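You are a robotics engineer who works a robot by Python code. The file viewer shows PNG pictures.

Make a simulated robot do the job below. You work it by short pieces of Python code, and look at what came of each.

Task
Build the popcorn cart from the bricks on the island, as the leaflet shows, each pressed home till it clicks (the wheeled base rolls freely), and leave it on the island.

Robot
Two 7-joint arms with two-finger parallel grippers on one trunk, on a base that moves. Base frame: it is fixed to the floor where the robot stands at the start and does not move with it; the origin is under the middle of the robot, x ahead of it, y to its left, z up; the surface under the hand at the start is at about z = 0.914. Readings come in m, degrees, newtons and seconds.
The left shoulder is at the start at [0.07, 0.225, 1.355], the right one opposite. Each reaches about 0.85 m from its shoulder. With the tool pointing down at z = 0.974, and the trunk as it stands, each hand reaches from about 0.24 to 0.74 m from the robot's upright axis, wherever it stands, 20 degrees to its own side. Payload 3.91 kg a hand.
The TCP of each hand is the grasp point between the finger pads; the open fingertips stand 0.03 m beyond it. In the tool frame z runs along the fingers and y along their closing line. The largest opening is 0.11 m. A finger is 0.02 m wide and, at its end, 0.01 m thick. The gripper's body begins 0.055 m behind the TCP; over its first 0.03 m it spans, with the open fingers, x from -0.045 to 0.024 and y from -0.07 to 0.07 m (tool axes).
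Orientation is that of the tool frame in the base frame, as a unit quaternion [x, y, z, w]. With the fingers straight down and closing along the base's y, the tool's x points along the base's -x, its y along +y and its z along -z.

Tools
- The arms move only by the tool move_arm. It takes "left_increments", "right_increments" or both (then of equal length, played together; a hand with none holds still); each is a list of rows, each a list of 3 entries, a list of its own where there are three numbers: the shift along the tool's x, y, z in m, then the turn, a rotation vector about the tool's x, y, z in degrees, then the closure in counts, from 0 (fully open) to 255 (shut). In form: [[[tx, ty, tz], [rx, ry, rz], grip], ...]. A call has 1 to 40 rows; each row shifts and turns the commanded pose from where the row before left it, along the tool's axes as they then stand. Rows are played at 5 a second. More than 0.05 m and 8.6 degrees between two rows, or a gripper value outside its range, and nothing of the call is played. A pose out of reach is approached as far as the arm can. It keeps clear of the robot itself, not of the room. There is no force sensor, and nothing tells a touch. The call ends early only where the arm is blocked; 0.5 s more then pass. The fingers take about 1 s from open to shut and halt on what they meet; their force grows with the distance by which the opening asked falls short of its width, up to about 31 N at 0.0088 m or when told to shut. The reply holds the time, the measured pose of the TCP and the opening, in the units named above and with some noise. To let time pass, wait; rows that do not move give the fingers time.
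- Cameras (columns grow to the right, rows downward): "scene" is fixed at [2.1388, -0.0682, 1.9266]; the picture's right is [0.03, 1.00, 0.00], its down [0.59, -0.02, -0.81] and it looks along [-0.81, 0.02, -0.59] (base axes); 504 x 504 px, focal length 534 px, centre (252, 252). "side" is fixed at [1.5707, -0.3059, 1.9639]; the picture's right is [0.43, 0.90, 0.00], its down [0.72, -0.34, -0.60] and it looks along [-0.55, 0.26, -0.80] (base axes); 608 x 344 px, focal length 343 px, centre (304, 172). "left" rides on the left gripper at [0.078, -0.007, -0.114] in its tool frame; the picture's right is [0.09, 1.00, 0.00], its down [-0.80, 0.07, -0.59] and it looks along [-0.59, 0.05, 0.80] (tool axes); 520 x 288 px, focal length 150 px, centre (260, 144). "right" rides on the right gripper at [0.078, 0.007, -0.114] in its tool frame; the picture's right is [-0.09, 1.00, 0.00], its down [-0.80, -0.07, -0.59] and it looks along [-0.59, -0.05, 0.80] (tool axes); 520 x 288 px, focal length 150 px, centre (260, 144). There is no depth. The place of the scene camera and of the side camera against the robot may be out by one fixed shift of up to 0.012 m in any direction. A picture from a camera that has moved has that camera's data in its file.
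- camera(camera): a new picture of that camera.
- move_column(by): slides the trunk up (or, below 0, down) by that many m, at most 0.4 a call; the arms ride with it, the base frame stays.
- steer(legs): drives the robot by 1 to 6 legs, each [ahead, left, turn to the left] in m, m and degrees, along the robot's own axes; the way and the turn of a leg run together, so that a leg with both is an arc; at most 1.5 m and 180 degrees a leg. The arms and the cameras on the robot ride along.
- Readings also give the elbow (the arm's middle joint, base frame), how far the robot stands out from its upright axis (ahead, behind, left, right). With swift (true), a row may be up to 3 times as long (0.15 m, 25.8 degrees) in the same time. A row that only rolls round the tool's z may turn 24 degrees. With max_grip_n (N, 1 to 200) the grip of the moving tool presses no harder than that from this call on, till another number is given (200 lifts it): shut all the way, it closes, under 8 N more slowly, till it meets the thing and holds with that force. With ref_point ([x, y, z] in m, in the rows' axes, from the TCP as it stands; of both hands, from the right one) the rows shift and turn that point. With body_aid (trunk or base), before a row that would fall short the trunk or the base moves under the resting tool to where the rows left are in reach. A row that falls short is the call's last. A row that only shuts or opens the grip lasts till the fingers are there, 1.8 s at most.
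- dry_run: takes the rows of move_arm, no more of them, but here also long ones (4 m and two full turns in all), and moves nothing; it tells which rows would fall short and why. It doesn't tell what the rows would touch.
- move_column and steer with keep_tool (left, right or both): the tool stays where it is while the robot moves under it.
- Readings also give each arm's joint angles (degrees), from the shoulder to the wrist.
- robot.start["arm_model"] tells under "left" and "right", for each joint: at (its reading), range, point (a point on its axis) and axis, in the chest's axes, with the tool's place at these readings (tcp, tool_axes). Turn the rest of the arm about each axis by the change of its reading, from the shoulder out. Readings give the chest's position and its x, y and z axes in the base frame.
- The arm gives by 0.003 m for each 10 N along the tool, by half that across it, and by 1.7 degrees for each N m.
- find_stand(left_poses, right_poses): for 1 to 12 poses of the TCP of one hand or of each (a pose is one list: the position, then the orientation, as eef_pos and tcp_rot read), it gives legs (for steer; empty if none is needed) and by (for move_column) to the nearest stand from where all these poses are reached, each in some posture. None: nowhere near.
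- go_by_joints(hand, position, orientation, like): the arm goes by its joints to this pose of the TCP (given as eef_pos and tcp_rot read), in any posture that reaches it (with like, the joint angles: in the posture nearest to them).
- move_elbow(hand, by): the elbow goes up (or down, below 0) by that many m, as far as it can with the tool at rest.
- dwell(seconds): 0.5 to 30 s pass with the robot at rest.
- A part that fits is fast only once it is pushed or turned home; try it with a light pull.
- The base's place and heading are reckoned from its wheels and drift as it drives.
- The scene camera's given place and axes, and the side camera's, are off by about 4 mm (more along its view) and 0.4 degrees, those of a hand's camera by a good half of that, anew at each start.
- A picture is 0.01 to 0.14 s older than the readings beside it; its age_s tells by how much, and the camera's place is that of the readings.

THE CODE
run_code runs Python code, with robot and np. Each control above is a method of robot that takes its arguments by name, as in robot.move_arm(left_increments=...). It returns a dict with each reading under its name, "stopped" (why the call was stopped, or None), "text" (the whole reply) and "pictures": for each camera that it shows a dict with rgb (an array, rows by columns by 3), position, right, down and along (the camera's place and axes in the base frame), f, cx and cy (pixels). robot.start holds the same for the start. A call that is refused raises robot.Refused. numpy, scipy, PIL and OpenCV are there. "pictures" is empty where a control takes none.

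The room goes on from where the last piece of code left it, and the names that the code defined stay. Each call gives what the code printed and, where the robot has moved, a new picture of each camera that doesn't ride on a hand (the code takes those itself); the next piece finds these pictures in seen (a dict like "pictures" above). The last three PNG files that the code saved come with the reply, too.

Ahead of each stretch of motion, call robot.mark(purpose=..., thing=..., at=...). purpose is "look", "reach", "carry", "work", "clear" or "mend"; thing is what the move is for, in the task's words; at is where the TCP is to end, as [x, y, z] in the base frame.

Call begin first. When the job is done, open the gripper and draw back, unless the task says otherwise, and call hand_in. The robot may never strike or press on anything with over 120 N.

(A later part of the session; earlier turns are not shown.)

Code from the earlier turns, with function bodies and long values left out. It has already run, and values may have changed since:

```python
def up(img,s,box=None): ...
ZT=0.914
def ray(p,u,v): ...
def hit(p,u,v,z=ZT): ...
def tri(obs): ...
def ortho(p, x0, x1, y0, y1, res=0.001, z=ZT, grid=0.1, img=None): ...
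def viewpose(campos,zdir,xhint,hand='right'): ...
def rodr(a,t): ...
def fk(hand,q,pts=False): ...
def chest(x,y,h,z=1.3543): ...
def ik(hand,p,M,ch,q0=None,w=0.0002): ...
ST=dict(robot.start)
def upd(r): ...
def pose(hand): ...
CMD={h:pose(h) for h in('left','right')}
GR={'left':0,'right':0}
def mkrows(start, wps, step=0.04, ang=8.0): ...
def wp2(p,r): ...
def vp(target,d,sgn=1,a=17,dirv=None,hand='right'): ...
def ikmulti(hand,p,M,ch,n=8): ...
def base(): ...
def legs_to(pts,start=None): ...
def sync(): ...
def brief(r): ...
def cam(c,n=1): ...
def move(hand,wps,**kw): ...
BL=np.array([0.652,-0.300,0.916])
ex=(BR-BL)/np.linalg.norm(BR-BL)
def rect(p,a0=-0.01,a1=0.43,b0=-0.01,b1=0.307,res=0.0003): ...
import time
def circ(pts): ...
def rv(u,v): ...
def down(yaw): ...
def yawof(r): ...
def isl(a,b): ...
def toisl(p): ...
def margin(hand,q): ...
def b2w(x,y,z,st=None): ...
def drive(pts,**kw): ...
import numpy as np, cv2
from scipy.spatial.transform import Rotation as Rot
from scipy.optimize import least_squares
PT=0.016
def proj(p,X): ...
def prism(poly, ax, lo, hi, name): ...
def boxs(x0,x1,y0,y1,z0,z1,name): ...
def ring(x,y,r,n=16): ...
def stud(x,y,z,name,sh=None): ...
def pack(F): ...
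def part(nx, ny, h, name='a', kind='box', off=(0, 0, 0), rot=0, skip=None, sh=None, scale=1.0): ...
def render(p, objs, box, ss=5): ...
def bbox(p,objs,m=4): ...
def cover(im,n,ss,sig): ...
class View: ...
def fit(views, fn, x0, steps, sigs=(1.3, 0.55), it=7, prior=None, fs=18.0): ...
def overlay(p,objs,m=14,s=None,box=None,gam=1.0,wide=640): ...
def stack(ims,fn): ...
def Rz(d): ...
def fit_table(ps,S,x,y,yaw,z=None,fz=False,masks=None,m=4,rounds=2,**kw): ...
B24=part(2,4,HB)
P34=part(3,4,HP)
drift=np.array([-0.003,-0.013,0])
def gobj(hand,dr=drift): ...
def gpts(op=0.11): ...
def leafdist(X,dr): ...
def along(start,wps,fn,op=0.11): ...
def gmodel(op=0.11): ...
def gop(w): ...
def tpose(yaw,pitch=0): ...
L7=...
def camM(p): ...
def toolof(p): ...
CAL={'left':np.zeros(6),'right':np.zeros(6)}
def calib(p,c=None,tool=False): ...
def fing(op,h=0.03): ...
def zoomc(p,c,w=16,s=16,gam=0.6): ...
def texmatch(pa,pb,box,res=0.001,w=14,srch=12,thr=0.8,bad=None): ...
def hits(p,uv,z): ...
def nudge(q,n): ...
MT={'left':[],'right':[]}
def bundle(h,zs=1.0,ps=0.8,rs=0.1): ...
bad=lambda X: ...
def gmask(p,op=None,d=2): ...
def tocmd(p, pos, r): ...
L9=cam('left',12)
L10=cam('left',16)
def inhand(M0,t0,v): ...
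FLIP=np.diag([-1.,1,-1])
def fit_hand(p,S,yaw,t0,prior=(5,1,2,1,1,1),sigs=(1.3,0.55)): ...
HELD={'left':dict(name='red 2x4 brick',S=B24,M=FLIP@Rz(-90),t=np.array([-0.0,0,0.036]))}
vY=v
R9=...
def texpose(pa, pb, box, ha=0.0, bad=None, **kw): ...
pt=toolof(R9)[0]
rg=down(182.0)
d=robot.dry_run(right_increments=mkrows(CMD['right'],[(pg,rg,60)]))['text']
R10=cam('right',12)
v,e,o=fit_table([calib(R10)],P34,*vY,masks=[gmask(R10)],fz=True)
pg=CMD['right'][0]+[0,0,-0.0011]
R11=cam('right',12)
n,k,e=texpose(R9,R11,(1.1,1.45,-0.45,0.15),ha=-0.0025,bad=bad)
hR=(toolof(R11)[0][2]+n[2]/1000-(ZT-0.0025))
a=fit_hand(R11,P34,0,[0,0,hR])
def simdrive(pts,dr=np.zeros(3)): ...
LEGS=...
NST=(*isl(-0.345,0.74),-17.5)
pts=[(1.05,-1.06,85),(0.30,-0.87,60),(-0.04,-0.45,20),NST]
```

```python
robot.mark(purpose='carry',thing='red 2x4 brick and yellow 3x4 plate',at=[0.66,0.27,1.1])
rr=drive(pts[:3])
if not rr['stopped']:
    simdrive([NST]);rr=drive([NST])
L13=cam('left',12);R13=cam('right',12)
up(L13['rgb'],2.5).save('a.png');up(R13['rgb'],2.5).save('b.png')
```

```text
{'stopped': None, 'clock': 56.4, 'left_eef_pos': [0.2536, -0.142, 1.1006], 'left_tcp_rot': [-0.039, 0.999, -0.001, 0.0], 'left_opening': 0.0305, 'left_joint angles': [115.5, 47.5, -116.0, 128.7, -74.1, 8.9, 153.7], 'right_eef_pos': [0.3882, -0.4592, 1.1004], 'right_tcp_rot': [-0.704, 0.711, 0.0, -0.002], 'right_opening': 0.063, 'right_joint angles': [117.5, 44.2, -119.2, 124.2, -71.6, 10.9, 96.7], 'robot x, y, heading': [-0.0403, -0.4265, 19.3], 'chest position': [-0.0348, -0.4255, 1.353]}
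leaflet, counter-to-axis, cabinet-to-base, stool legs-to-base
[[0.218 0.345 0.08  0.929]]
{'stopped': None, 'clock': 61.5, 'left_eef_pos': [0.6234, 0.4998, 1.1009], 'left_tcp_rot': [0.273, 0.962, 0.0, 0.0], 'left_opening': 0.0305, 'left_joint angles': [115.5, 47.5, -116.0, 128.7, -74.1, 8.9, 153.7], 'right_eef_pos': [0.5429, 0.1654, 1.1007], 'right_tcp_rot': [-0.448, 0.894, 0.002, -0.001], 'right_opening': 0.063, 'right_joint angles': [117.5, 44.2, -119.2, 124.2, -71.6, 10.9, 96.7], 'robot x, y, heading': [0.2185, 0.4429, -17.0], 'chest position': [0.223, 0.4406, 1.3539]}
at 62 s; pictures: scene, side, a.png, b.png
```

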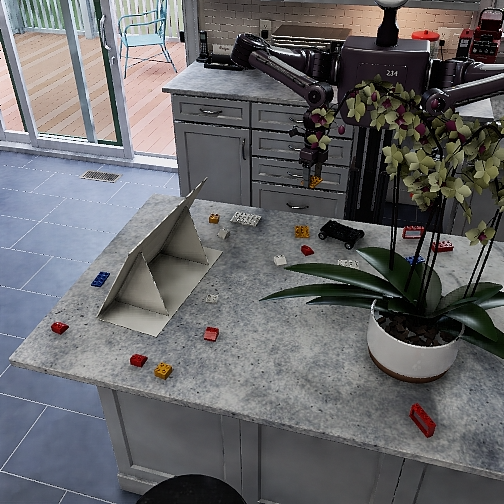

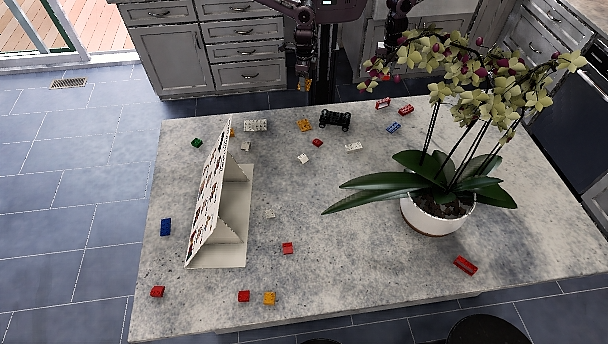

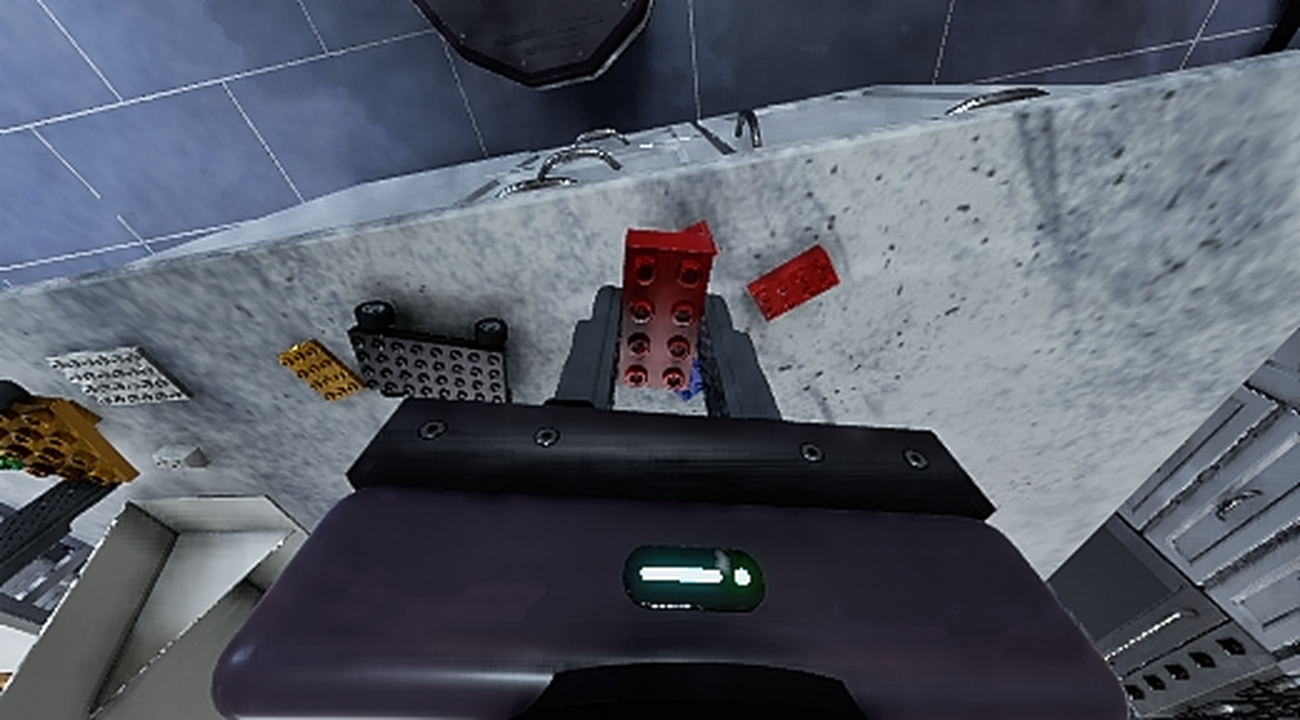

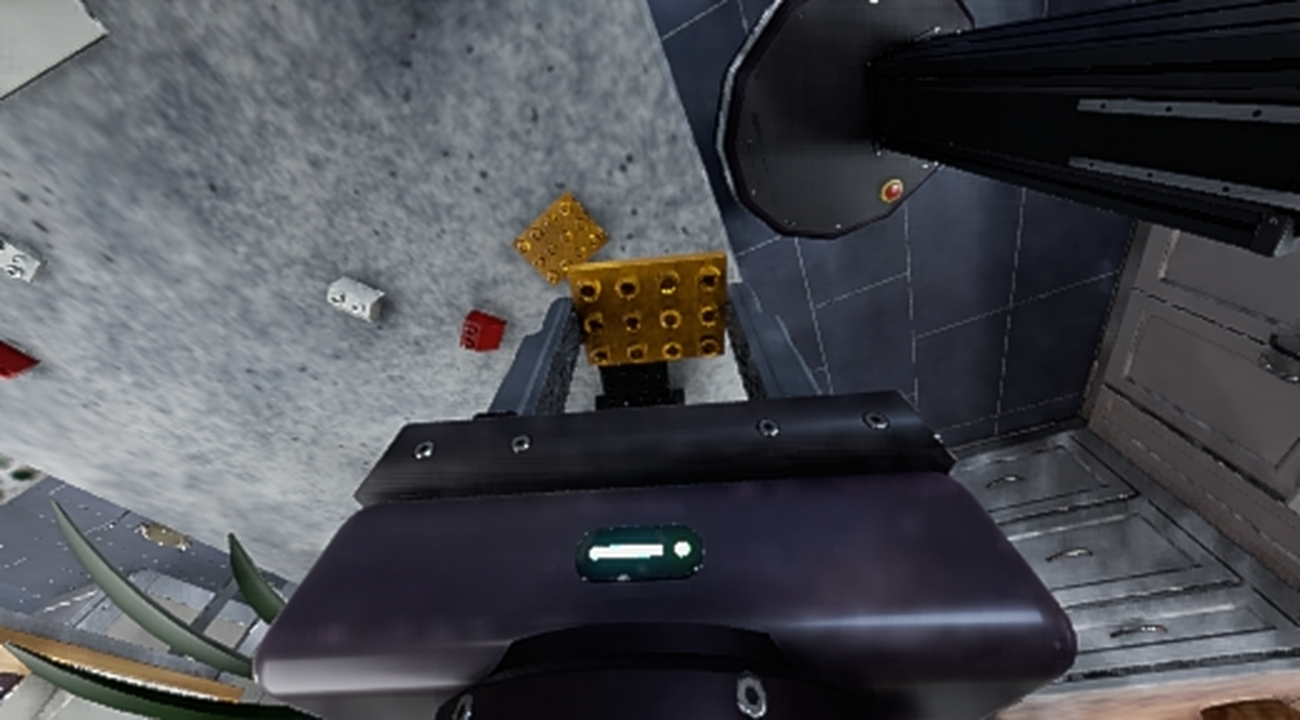

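```python
S13=cam('scene',16);D13=cam('side',16)
def gz(p,box,s,gam=0.55): return (255*(np.array(up(p['rgb'],s,box))/255.)**gam).astype(np.uint8)
stack([gz(L13,(125,110,215,170),12),np.hstack([gz(S13,(312,210,372,256),10),gz(D13,(310,100,360,140),11.5)[:460]])],'a.png')
q=calib(L13)
for z in(0.025,0.03,0.035): 
    a,b=hit(q,347/2.5,334/2.5,ZT+z),hit(q,506/2.5,351/2.5,ZT+z);print(z,a,b,np.linalg.norm(a-b))
c=hit(q,793/2.5,282/2.5,ZT+0.012);v,e,o=fit_table([q],B24,c[0],c[1],20);print('R24a',v,e);vRa=v
c=hit(q,320/2.5,370/2.5,ZT+0.005);v,e,o=fit_table([q],P34,c[0],c[1],90);print('Y34a',v,e);vYa=v
v,e,o=fit_table([calib(R13)],P34,*vYa);print('Y34a',v,e)
print(hit(calib(R13),107/2.5,33/2.5,0.916))
```

```text
0.025 [0.5891 0.2195 0.939 ] [0.6645 0.3308 0.939 ] 0.1345040434920008
0.03 [0.5884 0.2252 0.944 ] [0.6624 0.3345 0.944 ] 0.13204281994382297
0.035 [0.5877 0.2309 0.949 ] [0.6604 0.3382 0.949 ] 0.1295815963956452
R24a [0.723  0.5762 8.252 ] 10.390279341654994
Y34a [ 0.6121  0.1341 86.9448] 13.305770512179476
Y34a [ 0.6094  0.1334 87.617 ] 12.8935023860092
[ 0.7146 -0.1306  0.916 ]
at 62 s; pictures: a.png
```

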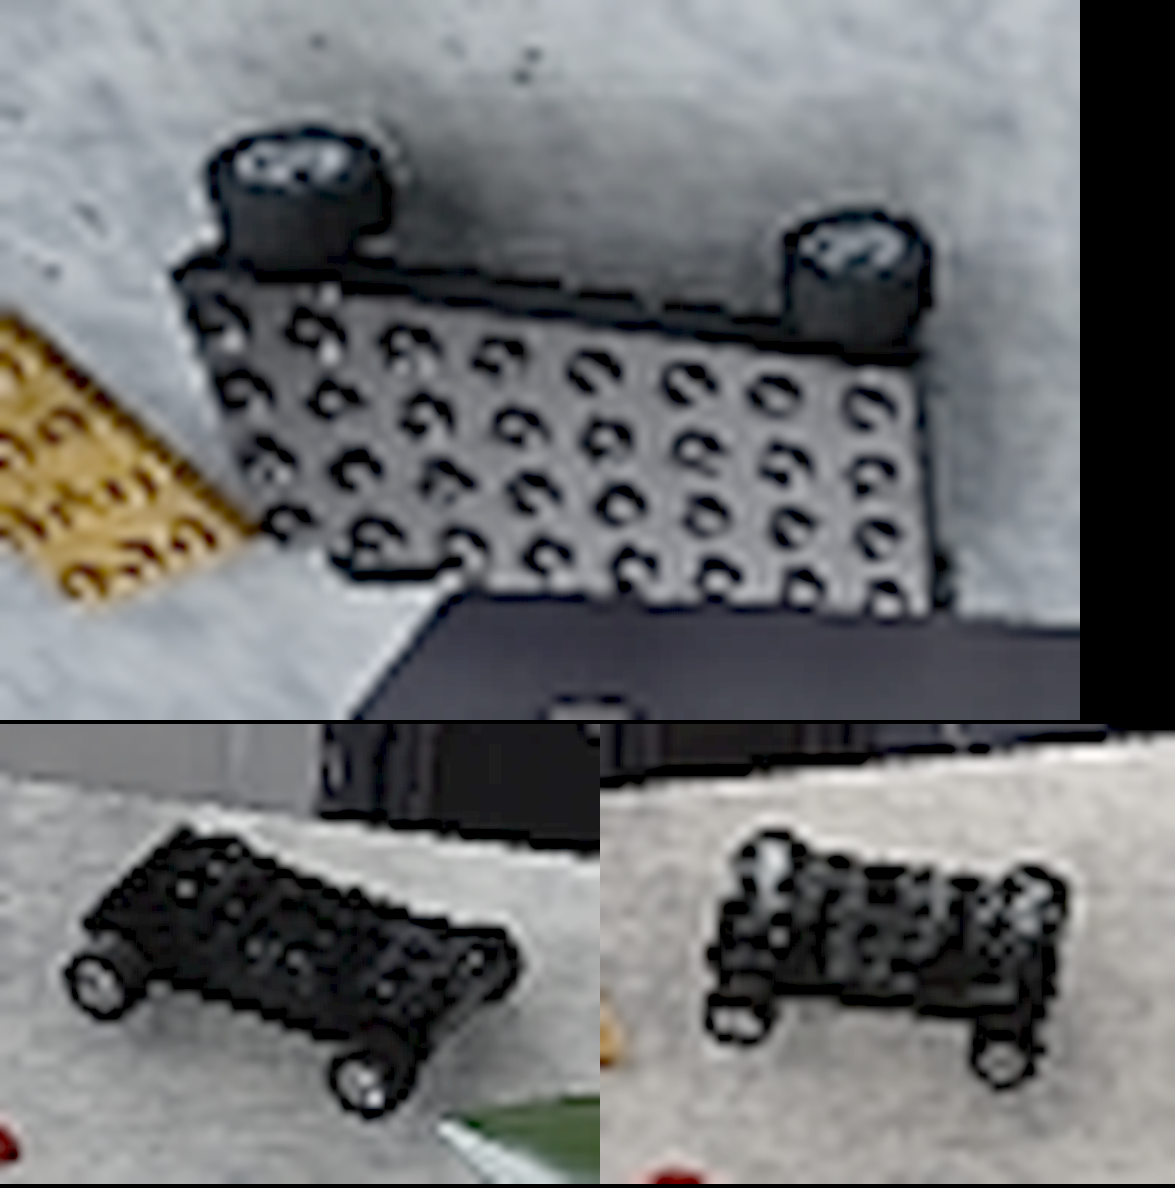

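```python
BP=dict(Hd=0.034,T=0.0128,Rw=0.014,v0=0.034,v1=0.048,ua=0.048)
def basemodel(skip=None,**k):
    P_=dict(BP);P_.update(k);Hd,T,Rw,v0,v1,ua=[P_[n] for n in('Hd','T','Rw','v0','v1','ua')]
    S=part(8,4,T,'k',off=(0,0,Hd-T),skip=skip)
    for u in(-ua,ua):
        for s in(1,-1):
            lo,hi=sorted((s*v0,s*v1));F=prism(ring(Rw,u,Rw,20),1,lo,hi,'w')
            rr_=ring(Rw,u,Rw*0.6,12);hub=np.c_[rr_[:,1],np.full(12,s*v1),rr_[:,0]];F.append((hub if s>0 else hub[::-1],'hub'))
            w=pack(F);w['z0']=Hd-T;S.append(w)
    return S
q=calib(L13);yaw=np.degrees(np.arctan2(0.3382-0.2309,0.6604-0.5877));c=np.array([0.624,0.2845])+0.032*np.array([np.sin(np.radians(yaw)),-np.cos(np.radians(yaw))]);print(c,yaw)
names=['Hd','T','Rw','v0','v1','ua']
fn=lambda v,i=0:[(basemodel(**dict(zip(names,v[3:]))),Rz(v[2]),np.array([v[0],v[1],ZT]))]
v=np.r_[c,yaw,[BP[n] for n in names]]
mk=gmask(L13);I=L13['rgb'].astype(int);mk|=cv2.dilate(((I.max(2)-I.min(2))>50).astype(np.uint8),np.ones((3,3),np.uint8))>0
t0=time.time()
v,e=fit([View(q,fn(v),m=5,mask=mk)],fn,v,[4e-4,4e-4,.6]+[4e-4]*6,prior=[.01,.01,5,.003,.003,.002,.002,.002,.002]);print(v,e,time.time()-t0)
stack([overlay(q,fn(v),gam=0.6,m=6,wide=760)],'a.png');vB=v
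```

```text
[0.6505 0.2666] 55.880804550691444
[ 0.6497  0.2608 53.4359  0.0321  0.014   0.0134  0.0319  0.0507  0.0479] 11.814720779906017 5.8315136432647705
at 62 s; pictures: a.png
```

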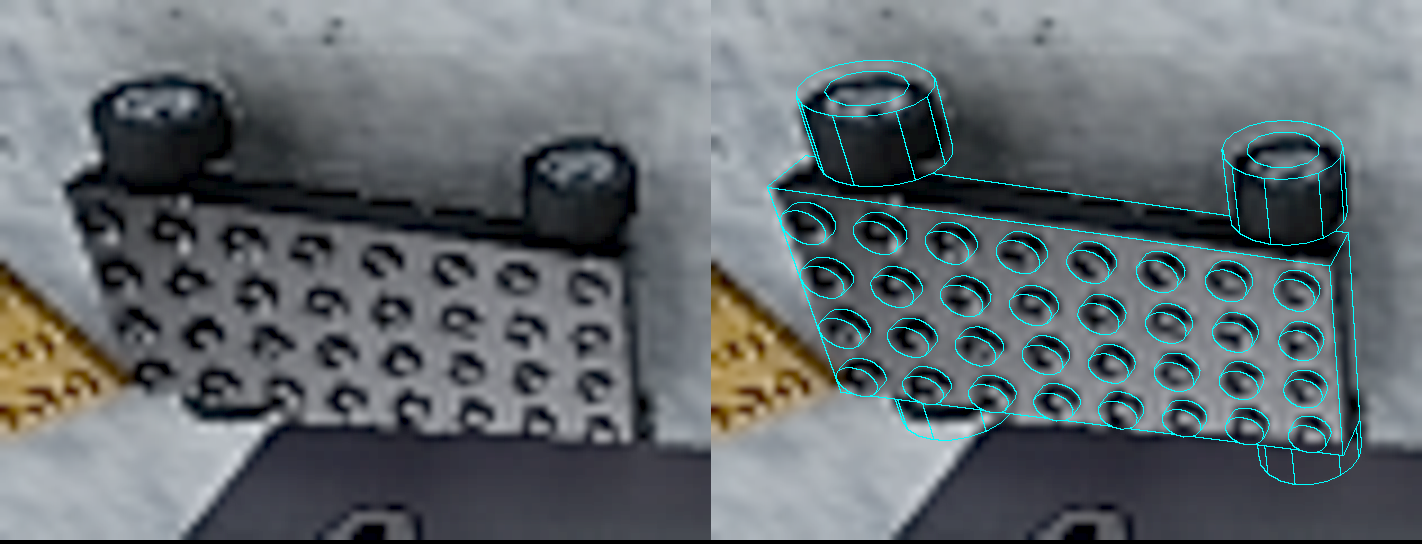

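```python
BP.update(Hd=0.032,Rw=0.0135,v0=0.033,v1=0.0475)
CART=np.array([vB[0],vB[1],vB[2]])
def cw(u,v,z,C=None):
    C=CART if C is None else C;return np.r_[C[:2],ZT]+Rz(C[2])@[u,v,z]
def move2(W,**kw):
    rows={h:mkrows(CMD[h],W[h]) for h in W};n=max(len(r) for r in rows.values())
    for h in rows: rows[h]+= [[[0,0,0],[0,0,0],int(W[h][-1][2])]]*(n-len(rows[h]))
    a={h+'_increments':rows[h] for h in rows}
    d=robot.dry_run(**a)['text']
    if 'every row' not in d: print(d);return None
    r=upd(robot.move_arm(**a,**kw))
    for h in W:
        CMD[h]=(np.array(W[h][-1][0],float),W[h][-1][1]);GR[h]=W[h][-1][2];pm,rm=pose(h)
        print(h,'t',r['clock'],'stopped',r['stopped'],'pos',pm,'err',np.round((pm-CMD[h][0])*1000,1),'rot err',np.round(np.degrees((rm*CMD[h][1].inv()).as_rotvec()),2),'open',r[h+'_opening'],'q',r[h+'_joint angles'])
    if r['stopped']: print(r['text'])
    return r
print(CMD['left'][0],toolof(L13)[0],np.degrees((Rot.from_matrix(toolof(L13)[1])*CMD['left'][1].inv()).as_rotvec()))
tg=cw(-0.048,0,0.032+0.036);rt=down(CART[2]-90)
robot.mark(purpose='carry',thing='red 2x4 brick',at=tg.tolist())
pr=b2w(0.38,-0.42,1.07)
rr=move2({'left':[(cw(-0.03,0,0.135),rt,255,0.035),(tg+[0,0,0.016],rt,255,0.018)],'right':[(pr,down(CART[2]),255,0.04)]})
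L14=cam('left',16);up(L14['rgb'],2.5).save('a.png')
```

```text
[0.6234 0.4998 1.1009] [0.6226 0.5001 1.1013] [-0.0189 -0.0046 -0.1012]
left t 65.0 stopped None pos [0.6204 0.2218 0.9988] err [-0.7 -0.4  0.8] rot err [-0.11  0.04  0.09] open 0.0305 q [95.5, -8.4, -115.3, 75.3, -65.7, 11.5, 155.5]
right t 65.0 stopped None pos [ 0.4607 -0.0723  1.0693] err [ 1.6 -2.5 -0.7] rot err [ 0.15  0.21 -0.2 ] open 0.063 q [125.1, 84.6, -130.5, 111.6, -83.8, 0.8, 45.9]
at 65 s; pictures: scene, side, a.png
```

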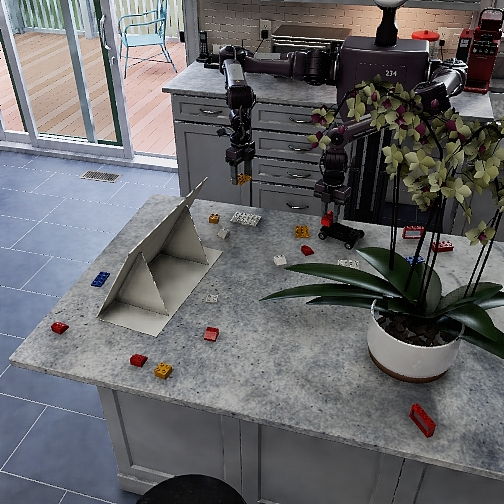

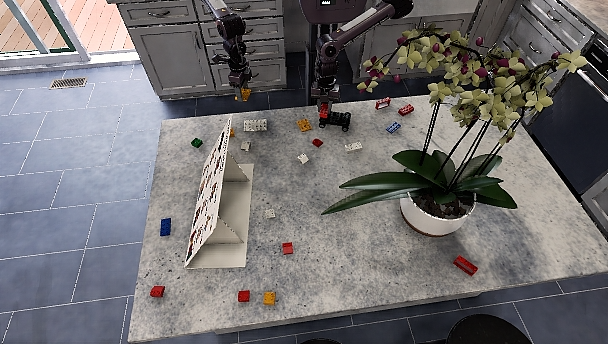

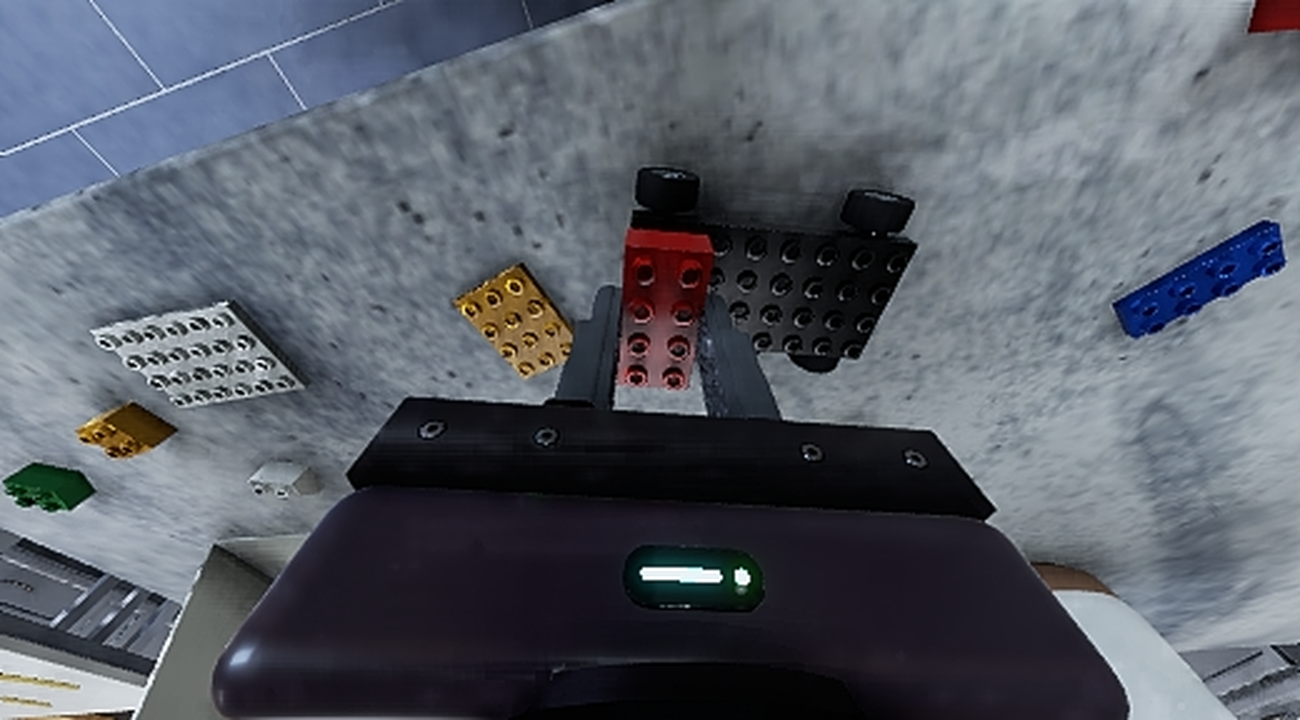

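```python
def objmask(q,objs,d=2):
    im,_=render(q,objs,(0,0,520,288),2);m=(cv2.resize((im>0).astype(np.float32),(520,288),interpolation=cv2.INTER_AREA)>0.2).astype(np.uint8)
    return cv2.dilate(m,np.ones((2*d+1,2*d+1),np.uint8))>0 if d else m>0
def heldobj(p,q=None,H=None):
    H=HELD[p['cam']] if H is None else H;pt,Mt=toolof(p)
    return (H['S'],Mt@H['M'],pt+Mt@H['t'])
def hmask(p,d=2):
    m=gmask(p,d=d);H=HELD.get(p['cam'])
    if H: m=m|objmask(calib(p,tool=True),[(H['S'],H['M'],H['t'])],d)
    return m
def texmatch(pa,pb,box,res=0.001,w=14,srch=12,thr=0.8,bad=None):
    x0,x1,y0,y1=box;O=[]
    for p in(pa,pb):
        q=calib(p);I=p['rgb'].astype(np.float32);m=gmask(p,d=4)|((I.max(2)-I.min(2))>42)|(cv2.GaussianBlur(I.mean(2),(0,0),1.2)<48)
        if 'xm' in p: m=m|p['xm']
        g=ortho(q,x0,x1,y0,y1,res,grid=0,img=np.log(I.mean(2)+10)*130);g=cv2.GaussianBlur(g,(0,0),1.2)-cv2.GaussianBlur(g,(0,0),5)
        ok=ortho(q,x0,x1,y0,y1,res,grid=0,img=(~m).astype(np.float32))>0.99;O.append((g,ok,q))
    out=[];H,W=O[0][0].shape
    for i in range(w+srch,H-w-srch,w):
        for j in range(w+srch,W-w-srch,w):
            X=np.array([x1-i*res,y1-j*res,ZT])
            if not O[0][1][i-w-3:i+w+4,j-w-3:j+w+4].all(): continue
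            if bad is not None and bad(X): continue
            T=O[0][0][i-w:i+w+1,j-w:j+w+1];Cc=cv2.matchTemplate(O[1][0][i-w-srch:i+w+srch+1,j-w-srch:j+w+srch+1],T,cv2.TM_CCOEFF_NORMED)
            a,b=np.unravel_index(Cc.argmax(),Cc.shape)
            if Cc[a,b]<thr or a in(0,2*srch) or b in(0,2*srch) or T.std()>12: continue
            if not O[1][1][i+a-srch-w:i+a-srch+w+1,j+b-srch-w:j+b-srch+w+1].all(): continue
            da=0.5*(Cc[a-1,b]-Cc[a+1,b])/(Cc[a-1,b]-2*Cc[a,b]+Cc[a+1,b]);db=0.5*(Cc[a,b-1]-Cc[a,b+1])/(Cc[a,b-1]-2*Cc[a,b]+Cc[a,b+1])
            Y=X-np.array([a+da-srch,b+db-srch,0])*res
            out.append(np.r_[proj(O[0][2],X),proj(O[1][2],Y)])
    return np.array(out).reshape(-1,4)
driftN=np.array([-0.015,-0.008,0])
def badN(X):
    Y=X-driftN;a=toisl(Y);Y=Y-BL
    return not(0.025<a[0]<0.6 and a[1]>0.03) or (-0.05<Y@ex<0.46 and -0.04<Y@np.cross([0,0,1],ex)<0.22)
NB=(0.4,1.0,-0.2,0.75)
m=texmatch(L13,L14,NB,bad=badN,thr=0.7);print(len(m));MT['left'].append((L13['id'],L14['id'],m))
m=texmatch(L7,L9,(0.9,1.35,-0.68,-0.1),bad=bad,thr=0.7);print(len(m));MT['left'].append((L7['id'],L9['id'],m))
m=texmatch(L10,L9,(0.9,1.35,-0.68,-0.1),bad=bad,thr=0.7);print(len(m));MT['left'].append((L10['id'],L9['id'],m))
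CAL['left']=bundle('left')
```

```text
115
91
93
left cal [-1.08 -3.78  2.95  0.19  0.23 -0.15  0.21  0.56] sd [0.39 0.29 0.6  0.06 0.08 0.12 0.67 0.21]
 finger res [ 0.1 -0.3  0.1  0.8  0.  -0.5 -0.3  0.3  0.2 -0.2 -0.   0.5  0.1 -0.5 -0.2  0.1] tex [0.09, 0.05, 0.08, 0.15, 0.05, 0.04]
 nudges [[-0.61, -0.03, -0.25, -0.0, 0.09, 0.0], [-0.41, -0.07, 0.12, 0.01, -0.02, 0.08], [0.27, 0.23, -0.55, -0.01, -0.08, -0.16], [0.33, 0.34, 0.5, -0.04, -0.01, 0.01], [0.42, -0.48, 0.29, -0.01, -0.02, 0.04], [-0.2, 0.09, -0.25, 0.02, 0.03, 0.01], [0.2, -0.09, -0.01, -0.02, -0.03, -0.03]]
at 65 s; pictures: none, as the robot has not moved
```

```python
def setq(p,n): p['n']=np.array(n,float);p['q']=nudge(calib(p),p['n']);pt,Mt=toolof(p);p['tool']=(pt+p['n'][:3]/1000,Rot.from_rotvec(np.radians(p['n'][3:])).as_matrix()@Mt)
def loc(p,refs,box,bad,verbose=True,srch=12):
    XA=[];UV=[]
    for r in refs:
        m=texmatch(r,p,box,bad=bad,thr=0.7,srch=srch)
        if len(m): XA.append(hits(r['q'],m[:,:2],ZT));UV.append(m[:,2:])
    if not XA or sum(len(x) for x in XA)<8: setq(p,np.zeros(6));print('loc: too few matches');return p
    XA=np.vstack(XA);UV=np.vstack(UV);qb=calib(p)
    s=least_squares(lambda n:np.r_[(hits(nudge(qb,n),UV,ZT)-XA)[:,:2].ravel()/0.0003,n/[4,4,2,.25,.25,.4]],np.zeros(6),loss='soft_l1')
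    setq(p,s.x)
    if verbose: print('loc',p['id'],len(XA),'n',s.x.round(2),'res',round(np.median(np.abs(s.fun[:-6]))*0.3,2),'tool',p['tool'][0],'-cmd',((p['tool'][0]-CMD[p['cam']][0])*1000).round(2),np.degrees((Rot.from_matrix(p['tool'][1])*CMD[p['cam']][1].inv()).as_rotvec()).round(2))
    return p
setq(L13,[-0.2,0.09,-0.45,0.02,0.03,0.01]);setq(L14,[0.2,-0.09,-0.21,-0.02,-0.03,-0.03])
loc(R13,[L13,L14],NB,badN)
def colmask(p,thr=50):
    I=p['rgb'].astype(int);return cv2.dilate(((I.max(2)-I.min(2))>thr).astype(np.uint8),np.ones((3,3),np.uint8))>0
fn=lambda v,i=0:[(basemodel(**dict(zip(names,v[3:]))),Rz(v[2]),np.array([v[0],v[1],ZT]))]
v=np.r_[CART,[BP[n] for n in names]]
vs=[View(p['q'],fn(v),m=3,mask=hmask(p)|colmask(p)) for p in(L13,L14)]
v,e=fit(vs,fn,v,[4e-4,4e-4,.6]+[4e-4]*6,prior=[.01,.01,5,.003,.003,.002,.002,.002,.002]);print(v,e)
stack([overlay(p['q'],fn(v),gam=0.5,m=6,wide=760) for p in(L13,L14)],'a.png');vB=v
```

```text
loc 26 126 n [-0.64  1.39  0.87  0.3  -0.3   0.13] res 0.11 tool [0.5432 0.1667 1.0995] -cmd [ 84.09 236.52  29.5 ] [ 0.22 -0.09 -0.12]
[ 0.6489  0.2618 53.3586  0.0317  0.0048  0.0135  0.0271  0.046   0.0488] 11.109293743580453
at 65 s; pictures: a.png
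```

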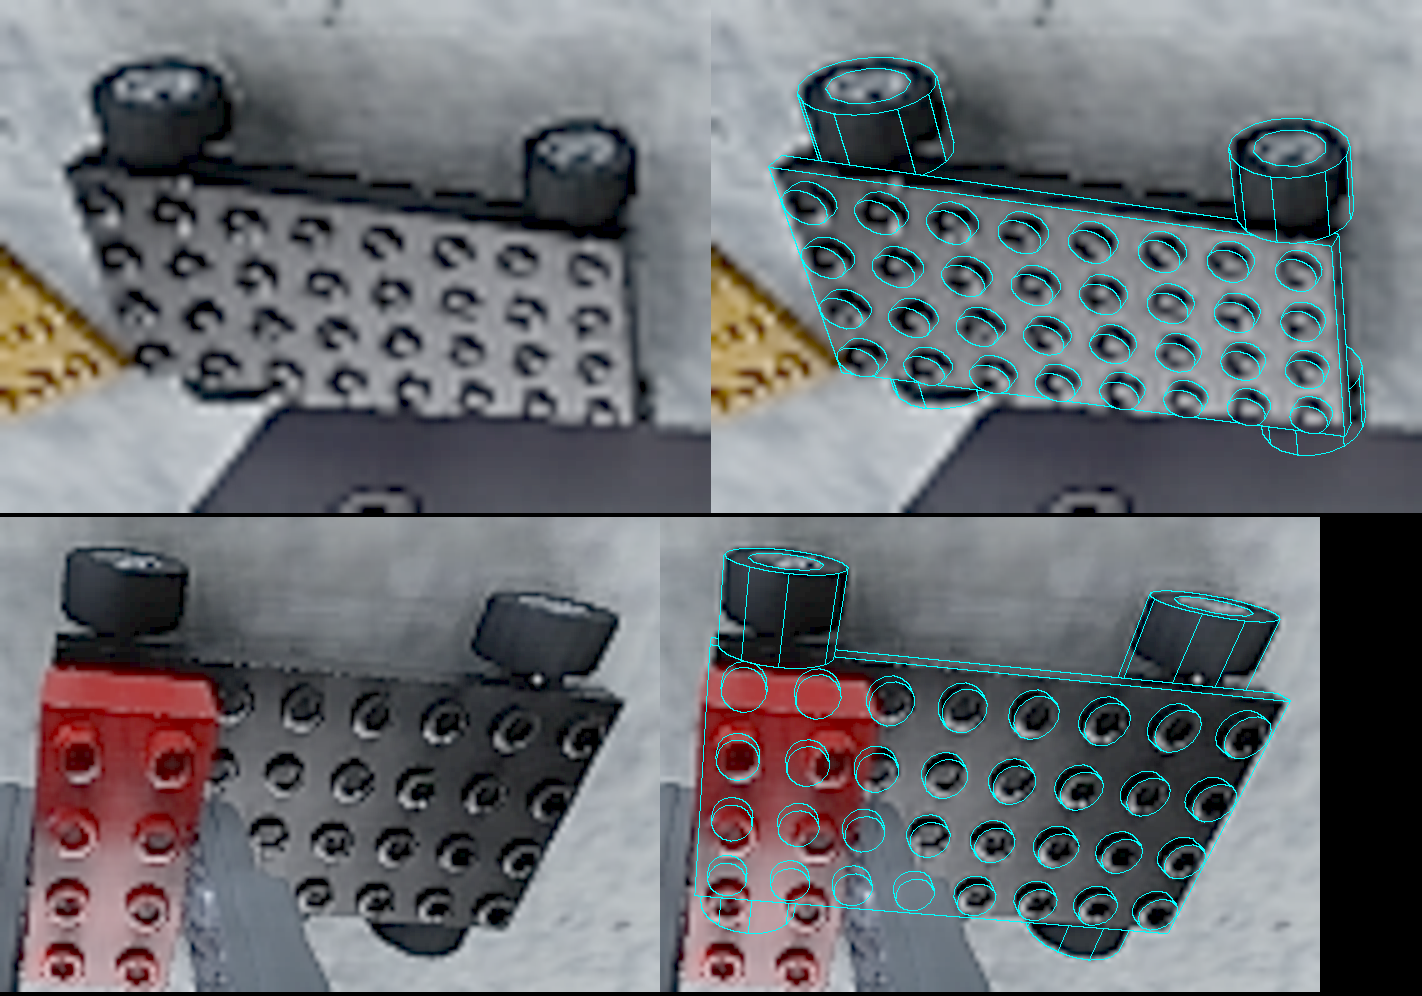

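```python
BP.update(Hd=0.0318,T=0.0064,Rw=0.0135,v0=0.033,v1=0.046,ua=0.0485)
HD=0.0318
BUILT=[]   # (name,nx,ny,h,kind,(u,v,z),rot)
def cartmodel(extra=()):
    L_=BUILT+list(extra)
    def skip(w):
        for nm,nx,ny,h,kind,off,rot in L_:
            d=Rz(-rot)@(np.array(w)-off)
            if abs(d[2])<0.001 and abs(d[0])<nx*PT/2 and abs(d[1])<ny*PT/2: return True
        return False
    S=basemodel(skip=skip)
    for i,(nm,nx,ny,h,kind,off,rot) in enumerate(L_): S=S+part(nx,ny,h,'p%d'%i,kind,off=np.array(off),rot=rot,skip=skip)
    return S
def fit_cart(ps,C0=None,fz=False,extra=(),m=3,sigs=(1.3,0.55),tilt=False,mk=None):
    S=cartmodel(extra);C0=CART if C0 is None else C0
    def fn(v,i=0):
        M=Rz(v[2])
        if tilt: M=M@Rot.from_euler('xy',v[4:6],degrees=True).as_matrix()
        return [(S,M,np.array([v[0],v[1],ZT+(v[3] if fz else 0)]))]
    v=np.r_[C0[:3],[0] if fz else [],[0,0] if tilt else []]
    vs=[View(p['q'],fn(v),m=m,mask=hmask(p,1) if mk is None else mk[i]) for i,p in enumerate(ps)]
    v,e=fit(vs,fn,v,[4e-4,4e-4,.5]+([5e-4] if fz else [])+([.6,.6] if tilt else []),sigs=sigs)
    return v,e,fn(v)
def fit_held(p,z=None,yawfree=True,show=False):
    H=HELD[p['cam']];q=calib(p,tool=True);t0=H['t'].copy()
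    if z is not None: t0[2]=z
    def fn(v,i=0): return [(H['S'],Rz(v[2])@H['M'],t0+[v[0]/1000,v[1]/1000,0])]
    v,e=fit([View(q,fn(np.zeros(3)),m=3,mask=gmask(p,d=1))],fn,np.zeros(3),[.4,.4,.6],prior=[5,1,0.7]);o=fn(v)
    print('held t',(o[0][2]*1000).round(2),'dyaw',round(v[2],2),'rms',round(e,1));return o[0][1],o[0][2]
def offset(p,tgt,C=None):
    # held part's bottom centre and yaw in the cart's frame, less the target (u,v,z,rot)
    C=CART if C is None else C;H=HELD[p['cam']];pt,Mt=p['tool'];X=pt+Mt@H['t'];M=Rz(-C[2])@Mt@H['M']@Rz(-tgt[3])
    d=Rz(-C[2])@(X-np.r_[C[:2],ZT])-tgt[:3];r=np.degrees(Rot.from_matrix(M).as_rotvec())
    print('offset uvz mm',(d*1000).round(2),'rot',r.round(2));return d,r
zL=toolof(L9)[0][2]+0.0005-0.9142;print(zL)
for p in(L9,L10,L14): M,t=fit_held(p,zL)
HELD['left']['t']=np.array([t[0],t[1],zL])
for ps in([L14],[L13],[L13,L14]): v,e,o=fit_cart(ps);print(v,e)
print(fit_cart([L14],fz=True)[:2])
CART=fit_cart([L14])[0]
TG=np.array([-0.048,0,HD,0.]);d,r=offset(L14,TG)
```

```text
0.03608427901787603
held t [-0.13  0.   36.08] dyaw -0.11 rms 15.8
held t [-0.07 -0.09 36.08] dyaw 0.14 rms 15.0
held t [-0.11  0.06 36.08] dyaw -0.02 rms 19.1
[ 0.6488  0.2619 53.2625] 11.068122833460407
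[ 0.6491  0.2613 53.2047] 13.066373003470915
[ 0.6489  0.2619 53.3144] 11.725962305044563
(array([ 0.6492,  0.2621, 53.2314, -0.0009]), np.float64(10.958300319569023))
offset uvz mm [-0.11 -0.47 16.08] rot [  -0.1    -0.04 -179.69]
at 65 s; pictures: none, as the robot has not moved
```

```python
REF=[L13,L14]
def wrap(a,m): return (a+m/2)%m-m/2
def offset(p,tgt,C=None,sym=180):
    C=CART if C is None else C;H=HELD[p['cam']];pt,Mt=p['tool'];X=pt+Mt@H['t'];M=Rz(-C[2])@Mt@H['M']@Rz(-tgt[3])
    d=Rz(-C[2])@(X-np.r_[C[:2],ZT])-tgt[:3];yw=np.degrees(np.arctan2(M[1,0],M[0,0]));M=M@Rz(-(yw-wrap(yw,sym)));r=np.degrees(Rot.from_matrix(M).as_rotvec())
    print('offset uvz mm',(d*1000).round(2),'rot',r.round(2));return d,r
def look(hand,n=12,refs=None,**kw):
    p=cam(hand,n)
    if HELD.get(hand): p['xm']=hmask(p,4)
    return loc(p,REF if refs is None else refs,NB,badN,**kw)
def corrected(hand,d,r,dz,tilt=False):
    # command that takes the held part to dz above its seat
    pc,rc=CMD[hand];rv=Rz(CART[2])@np.radians([-r[0]*tilt,-r[1]*tilt,-r[2]]);Rr=Rot.from_rotvec(rv);t=rc.apply(HELD[hand]['t'])
    return pc+Rz(CART[2])@(np.array([0,0,dz])-d)+t-Rr.apply(t),Rr*rc
d,r=offset(L14,TG)
p,rr_=corrected('left',d,r,0.0048)
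move('left',[(p,rr_,255,0.004)])
L15=look('left');CART,e,o=fit_cart([L15]);print(CART,e);d,r=offset(L15,TG)
stack([overlay(L15['q'],o+[(B24,L15['tool'][1]@HELD['left']['M'],L15['tool'][0]+L15['tool'][1]@HELD['left']['t'],1)],gam=0.6,m=6,wide=760)],'a.png')
```

```text
offset uvz mm [-0.11 -0.47 16.08] rot [-0.03  0.07  0.31]
left t 66.7 stopped None pos [0.6207 0.2227 0.9853] err [-0.1  0.1 -1.4] rot err [-0.07  0.14  0.04] open 0.0305 q [94.1, -8.8, -116.2, 74.4, -64.8, 10.8, 154.6]
loc 30 405 n [-0.17  0.91 -2.05  0.06 -0.06 -0.05] res 0.08 tool [0.6204 0.2241 0.9855] -cmd [-0.45  1.52 -1.25] [-0.03  0.06 -0.08]
[ 0.6486  0.262  53.2483] 11.582984262509223
offset uvz mm [ 0.73 -0.12  3.59] rot [ 0.03  0.06 -0.2 ]
at 67 s; pictures: scene, side, a.png
```

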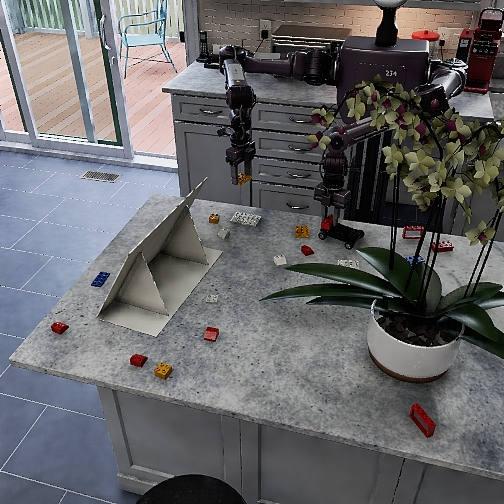

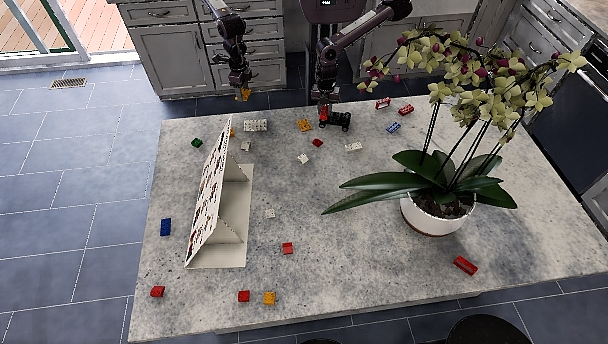

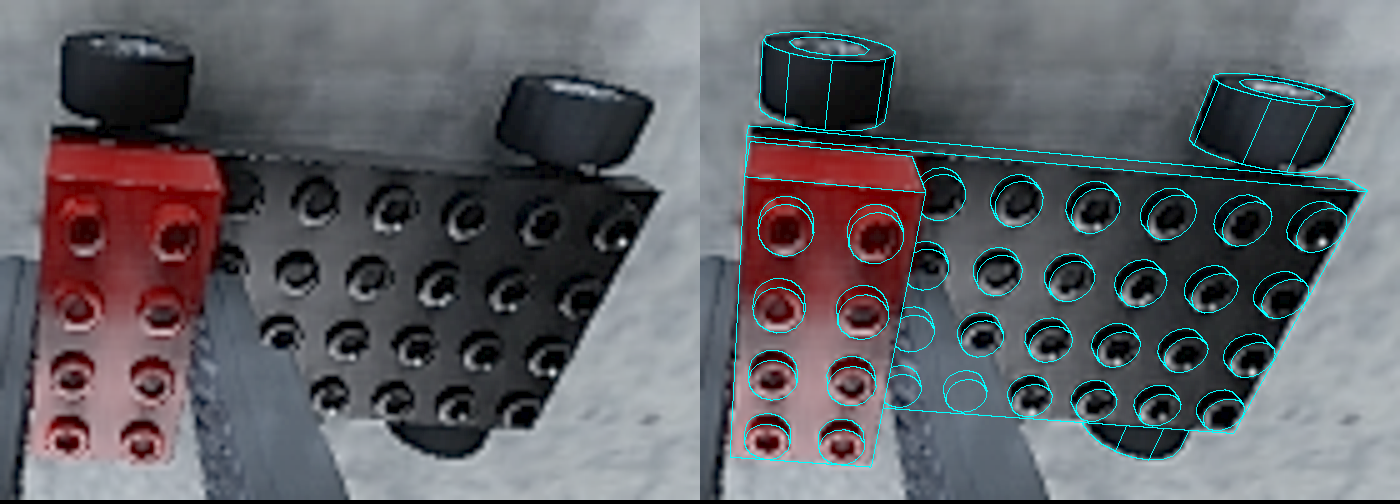

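```python
def status(hand,tgt,fn='a.png',sym=180,held=True,show=True):
    global CART
    p=look(hand);CART,e,o=fit_cart([p]);print('cart',CART,round(e,1))
    if held:
        M,t=fit_held(p)
    d,r=offset(p,tgt,sym=sym);H=HELD[hand]
    if show: stack([overlay(p['q'],o+[(H['S'],p['tool'][1]@H['M'],p['tool'][0]+p['tool'][1]@H['t'],1)],gam=0.6,m=6,wide=760)],fn)
    return p,d,r
robot.mark(purpose='work',thing='red 2x4 brick',at=cw(-0.048,0,HD+0.036).tolist())
p1,r1=corrected('left',d*[0.8,0.8,1],r*0.5,0.003);p2=p1-[0,0,0.005]
move('left',[(p1,r1,255),(p2,r1,255,0.002)])
L16,d,r=status('left',TG)
```

```text
left t 67.8 stopped None pos [0.6188 0.2222 0.9853] err [-1.6  0.   4.2] rot err [-0.22  0.07 -0.06] open 0.0305 q [94.5, -9.3, -117.1, 74.3, -63.8, 11.3, 155.2]
loc 31 402 n [-0.27  1.24 -0.17  0.1  -0.01 -0.12] res 0.08 tool [0.6189 0.2232 0.9849] -cmd [-1.51  1.06  3.79] [-0.13 -0.02 -0.18]
cart [ 0.6482  0.2614 53.21  ] 11.2
held t [-0.25  0.09 36.08] dyaw -0.19 rms 18.7
offset uvz mm [-0.13  0.43  3.03] rot [-0.09  0.09 -0.16]
at 68 s; pictures: scene, side, a.png
```

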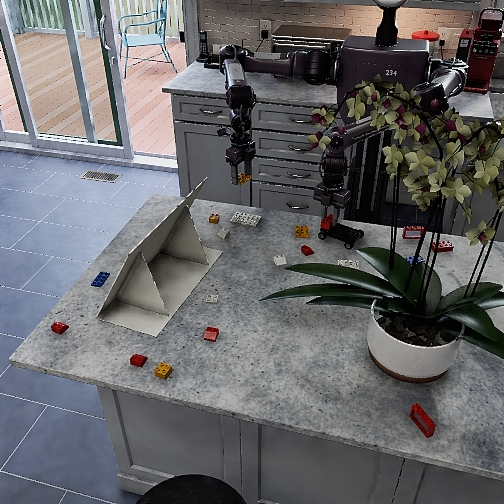

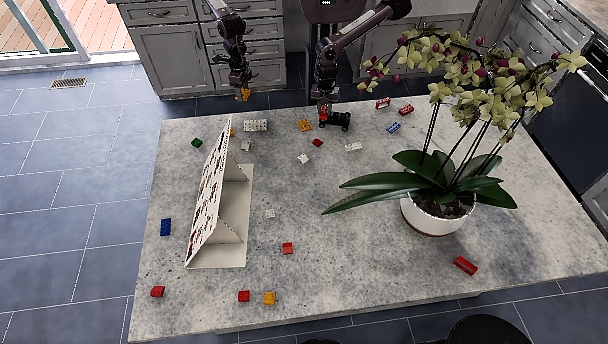

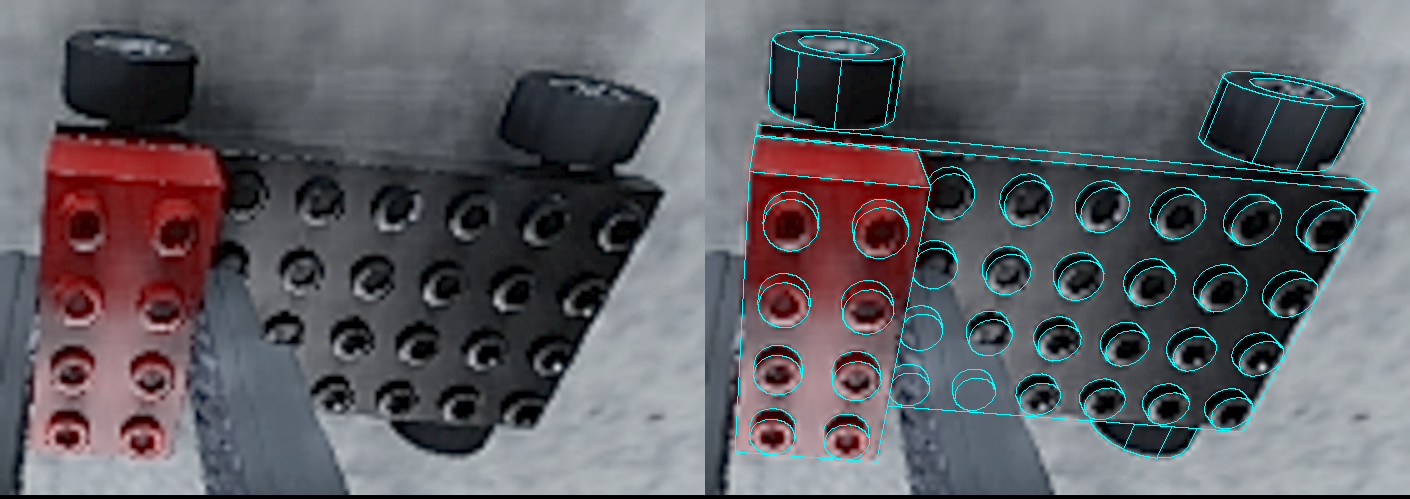

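```python
p2=CMD['left'][0]-[0,0,0.004]
move('left',[(p2,r1,255,0.002)])
L17,d,r=status('left',TG)
```

```text
left t 68.7 stopped None pos [0.6186 0.2218 0.9853] err [-1.8 -0.4  8.2] rot err [-0.25 -0.04 -0.06] open 0.0305 q [92.5, -9.0, -115.4, 72.9, -65.5, 9.6, 153.4]
loc 32 402 n [-0.51  0.91 -0.18  0.09 -0.01 -0.13] res 0.07 tool [0.6184 0.2226 0.9849] -cmd [-2.    0.41  7.78] [-0.18 -0.01 -0.21]
cart [ 0.6477  0.2607 53.2245] 11.4
held t [-0.19 -0.02 36.08] dyaw -0.11 rms 19.3
offset uvz mm [-0.12  0.51  3.03] rot [-0.11  0.14 -0.21]
at 69 s; pictures: scene, side, a.png
```

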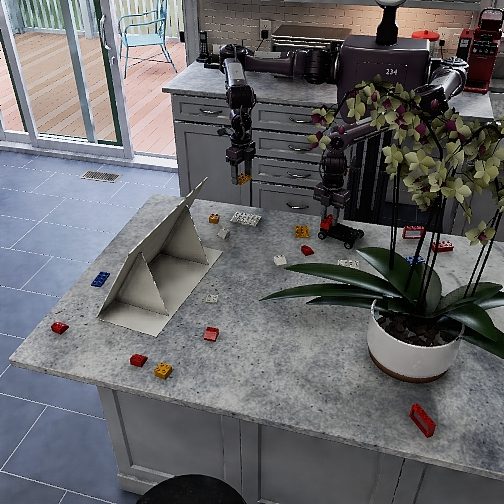

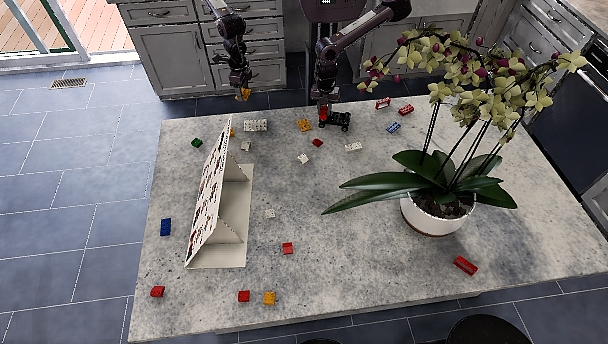

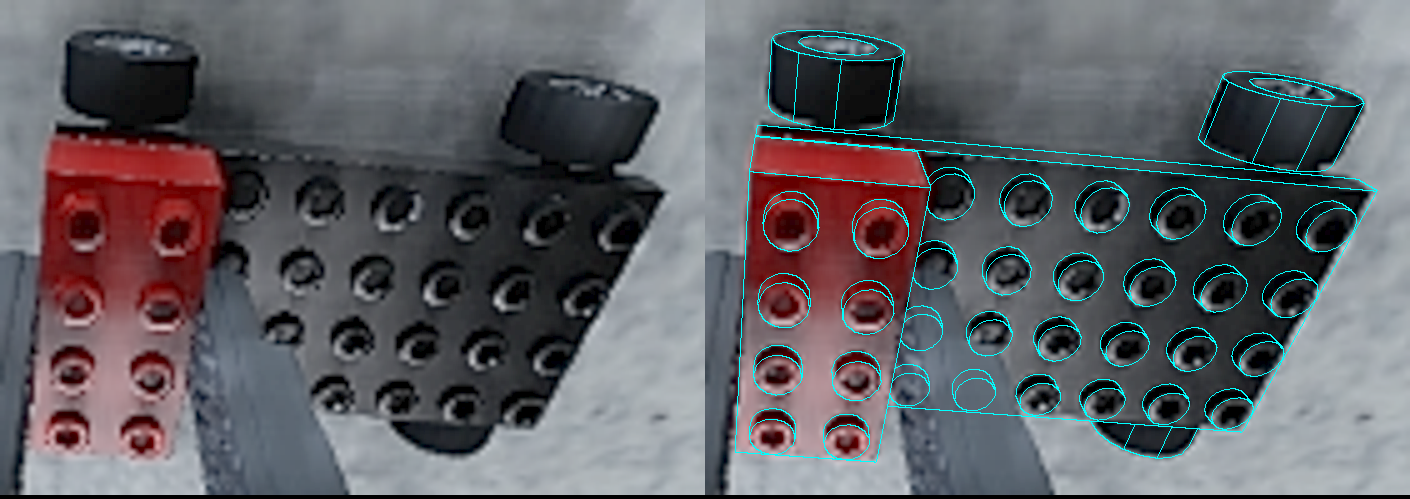

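```python
p2=CMD['left'][0]-[0,0,0.0045]+Rz(CART[2])@[0.0007,-0.0005,0]
move('left',[(p2,r1,255,0.0023)])
L18,d,r=status('left',TG)
```

```text
left t 69.2 stopped None pos [0.6185 0.2217 0.9853] err [-2.7 -0.7 12.7] rot err [-0.25 -0.04 -0.06] open 0.0305 q [92.4, -9.2, -115.4, 72.3, -65.6, 9.8, 153.0]
loc 33 402 n [-0.46  1.05 -0.21  0.1  -0.01 -0.13] res 0.07 tool [0.6184 0.2226 0.9849] -cmd [-2.78  0.17 12.26] [-0.19 -0.   -0.21]
cart [ 0.6477  0.2607 53.2236] 11.2
held t [-0.19 -0.02 36.08] dyaw -0.11 rms 19.1
offset uvz mm [-0.08  0.41  3.01] rot [-0.11  0.15 -0.2 ]
at 69 s; pictures: scene, side, a.png
```

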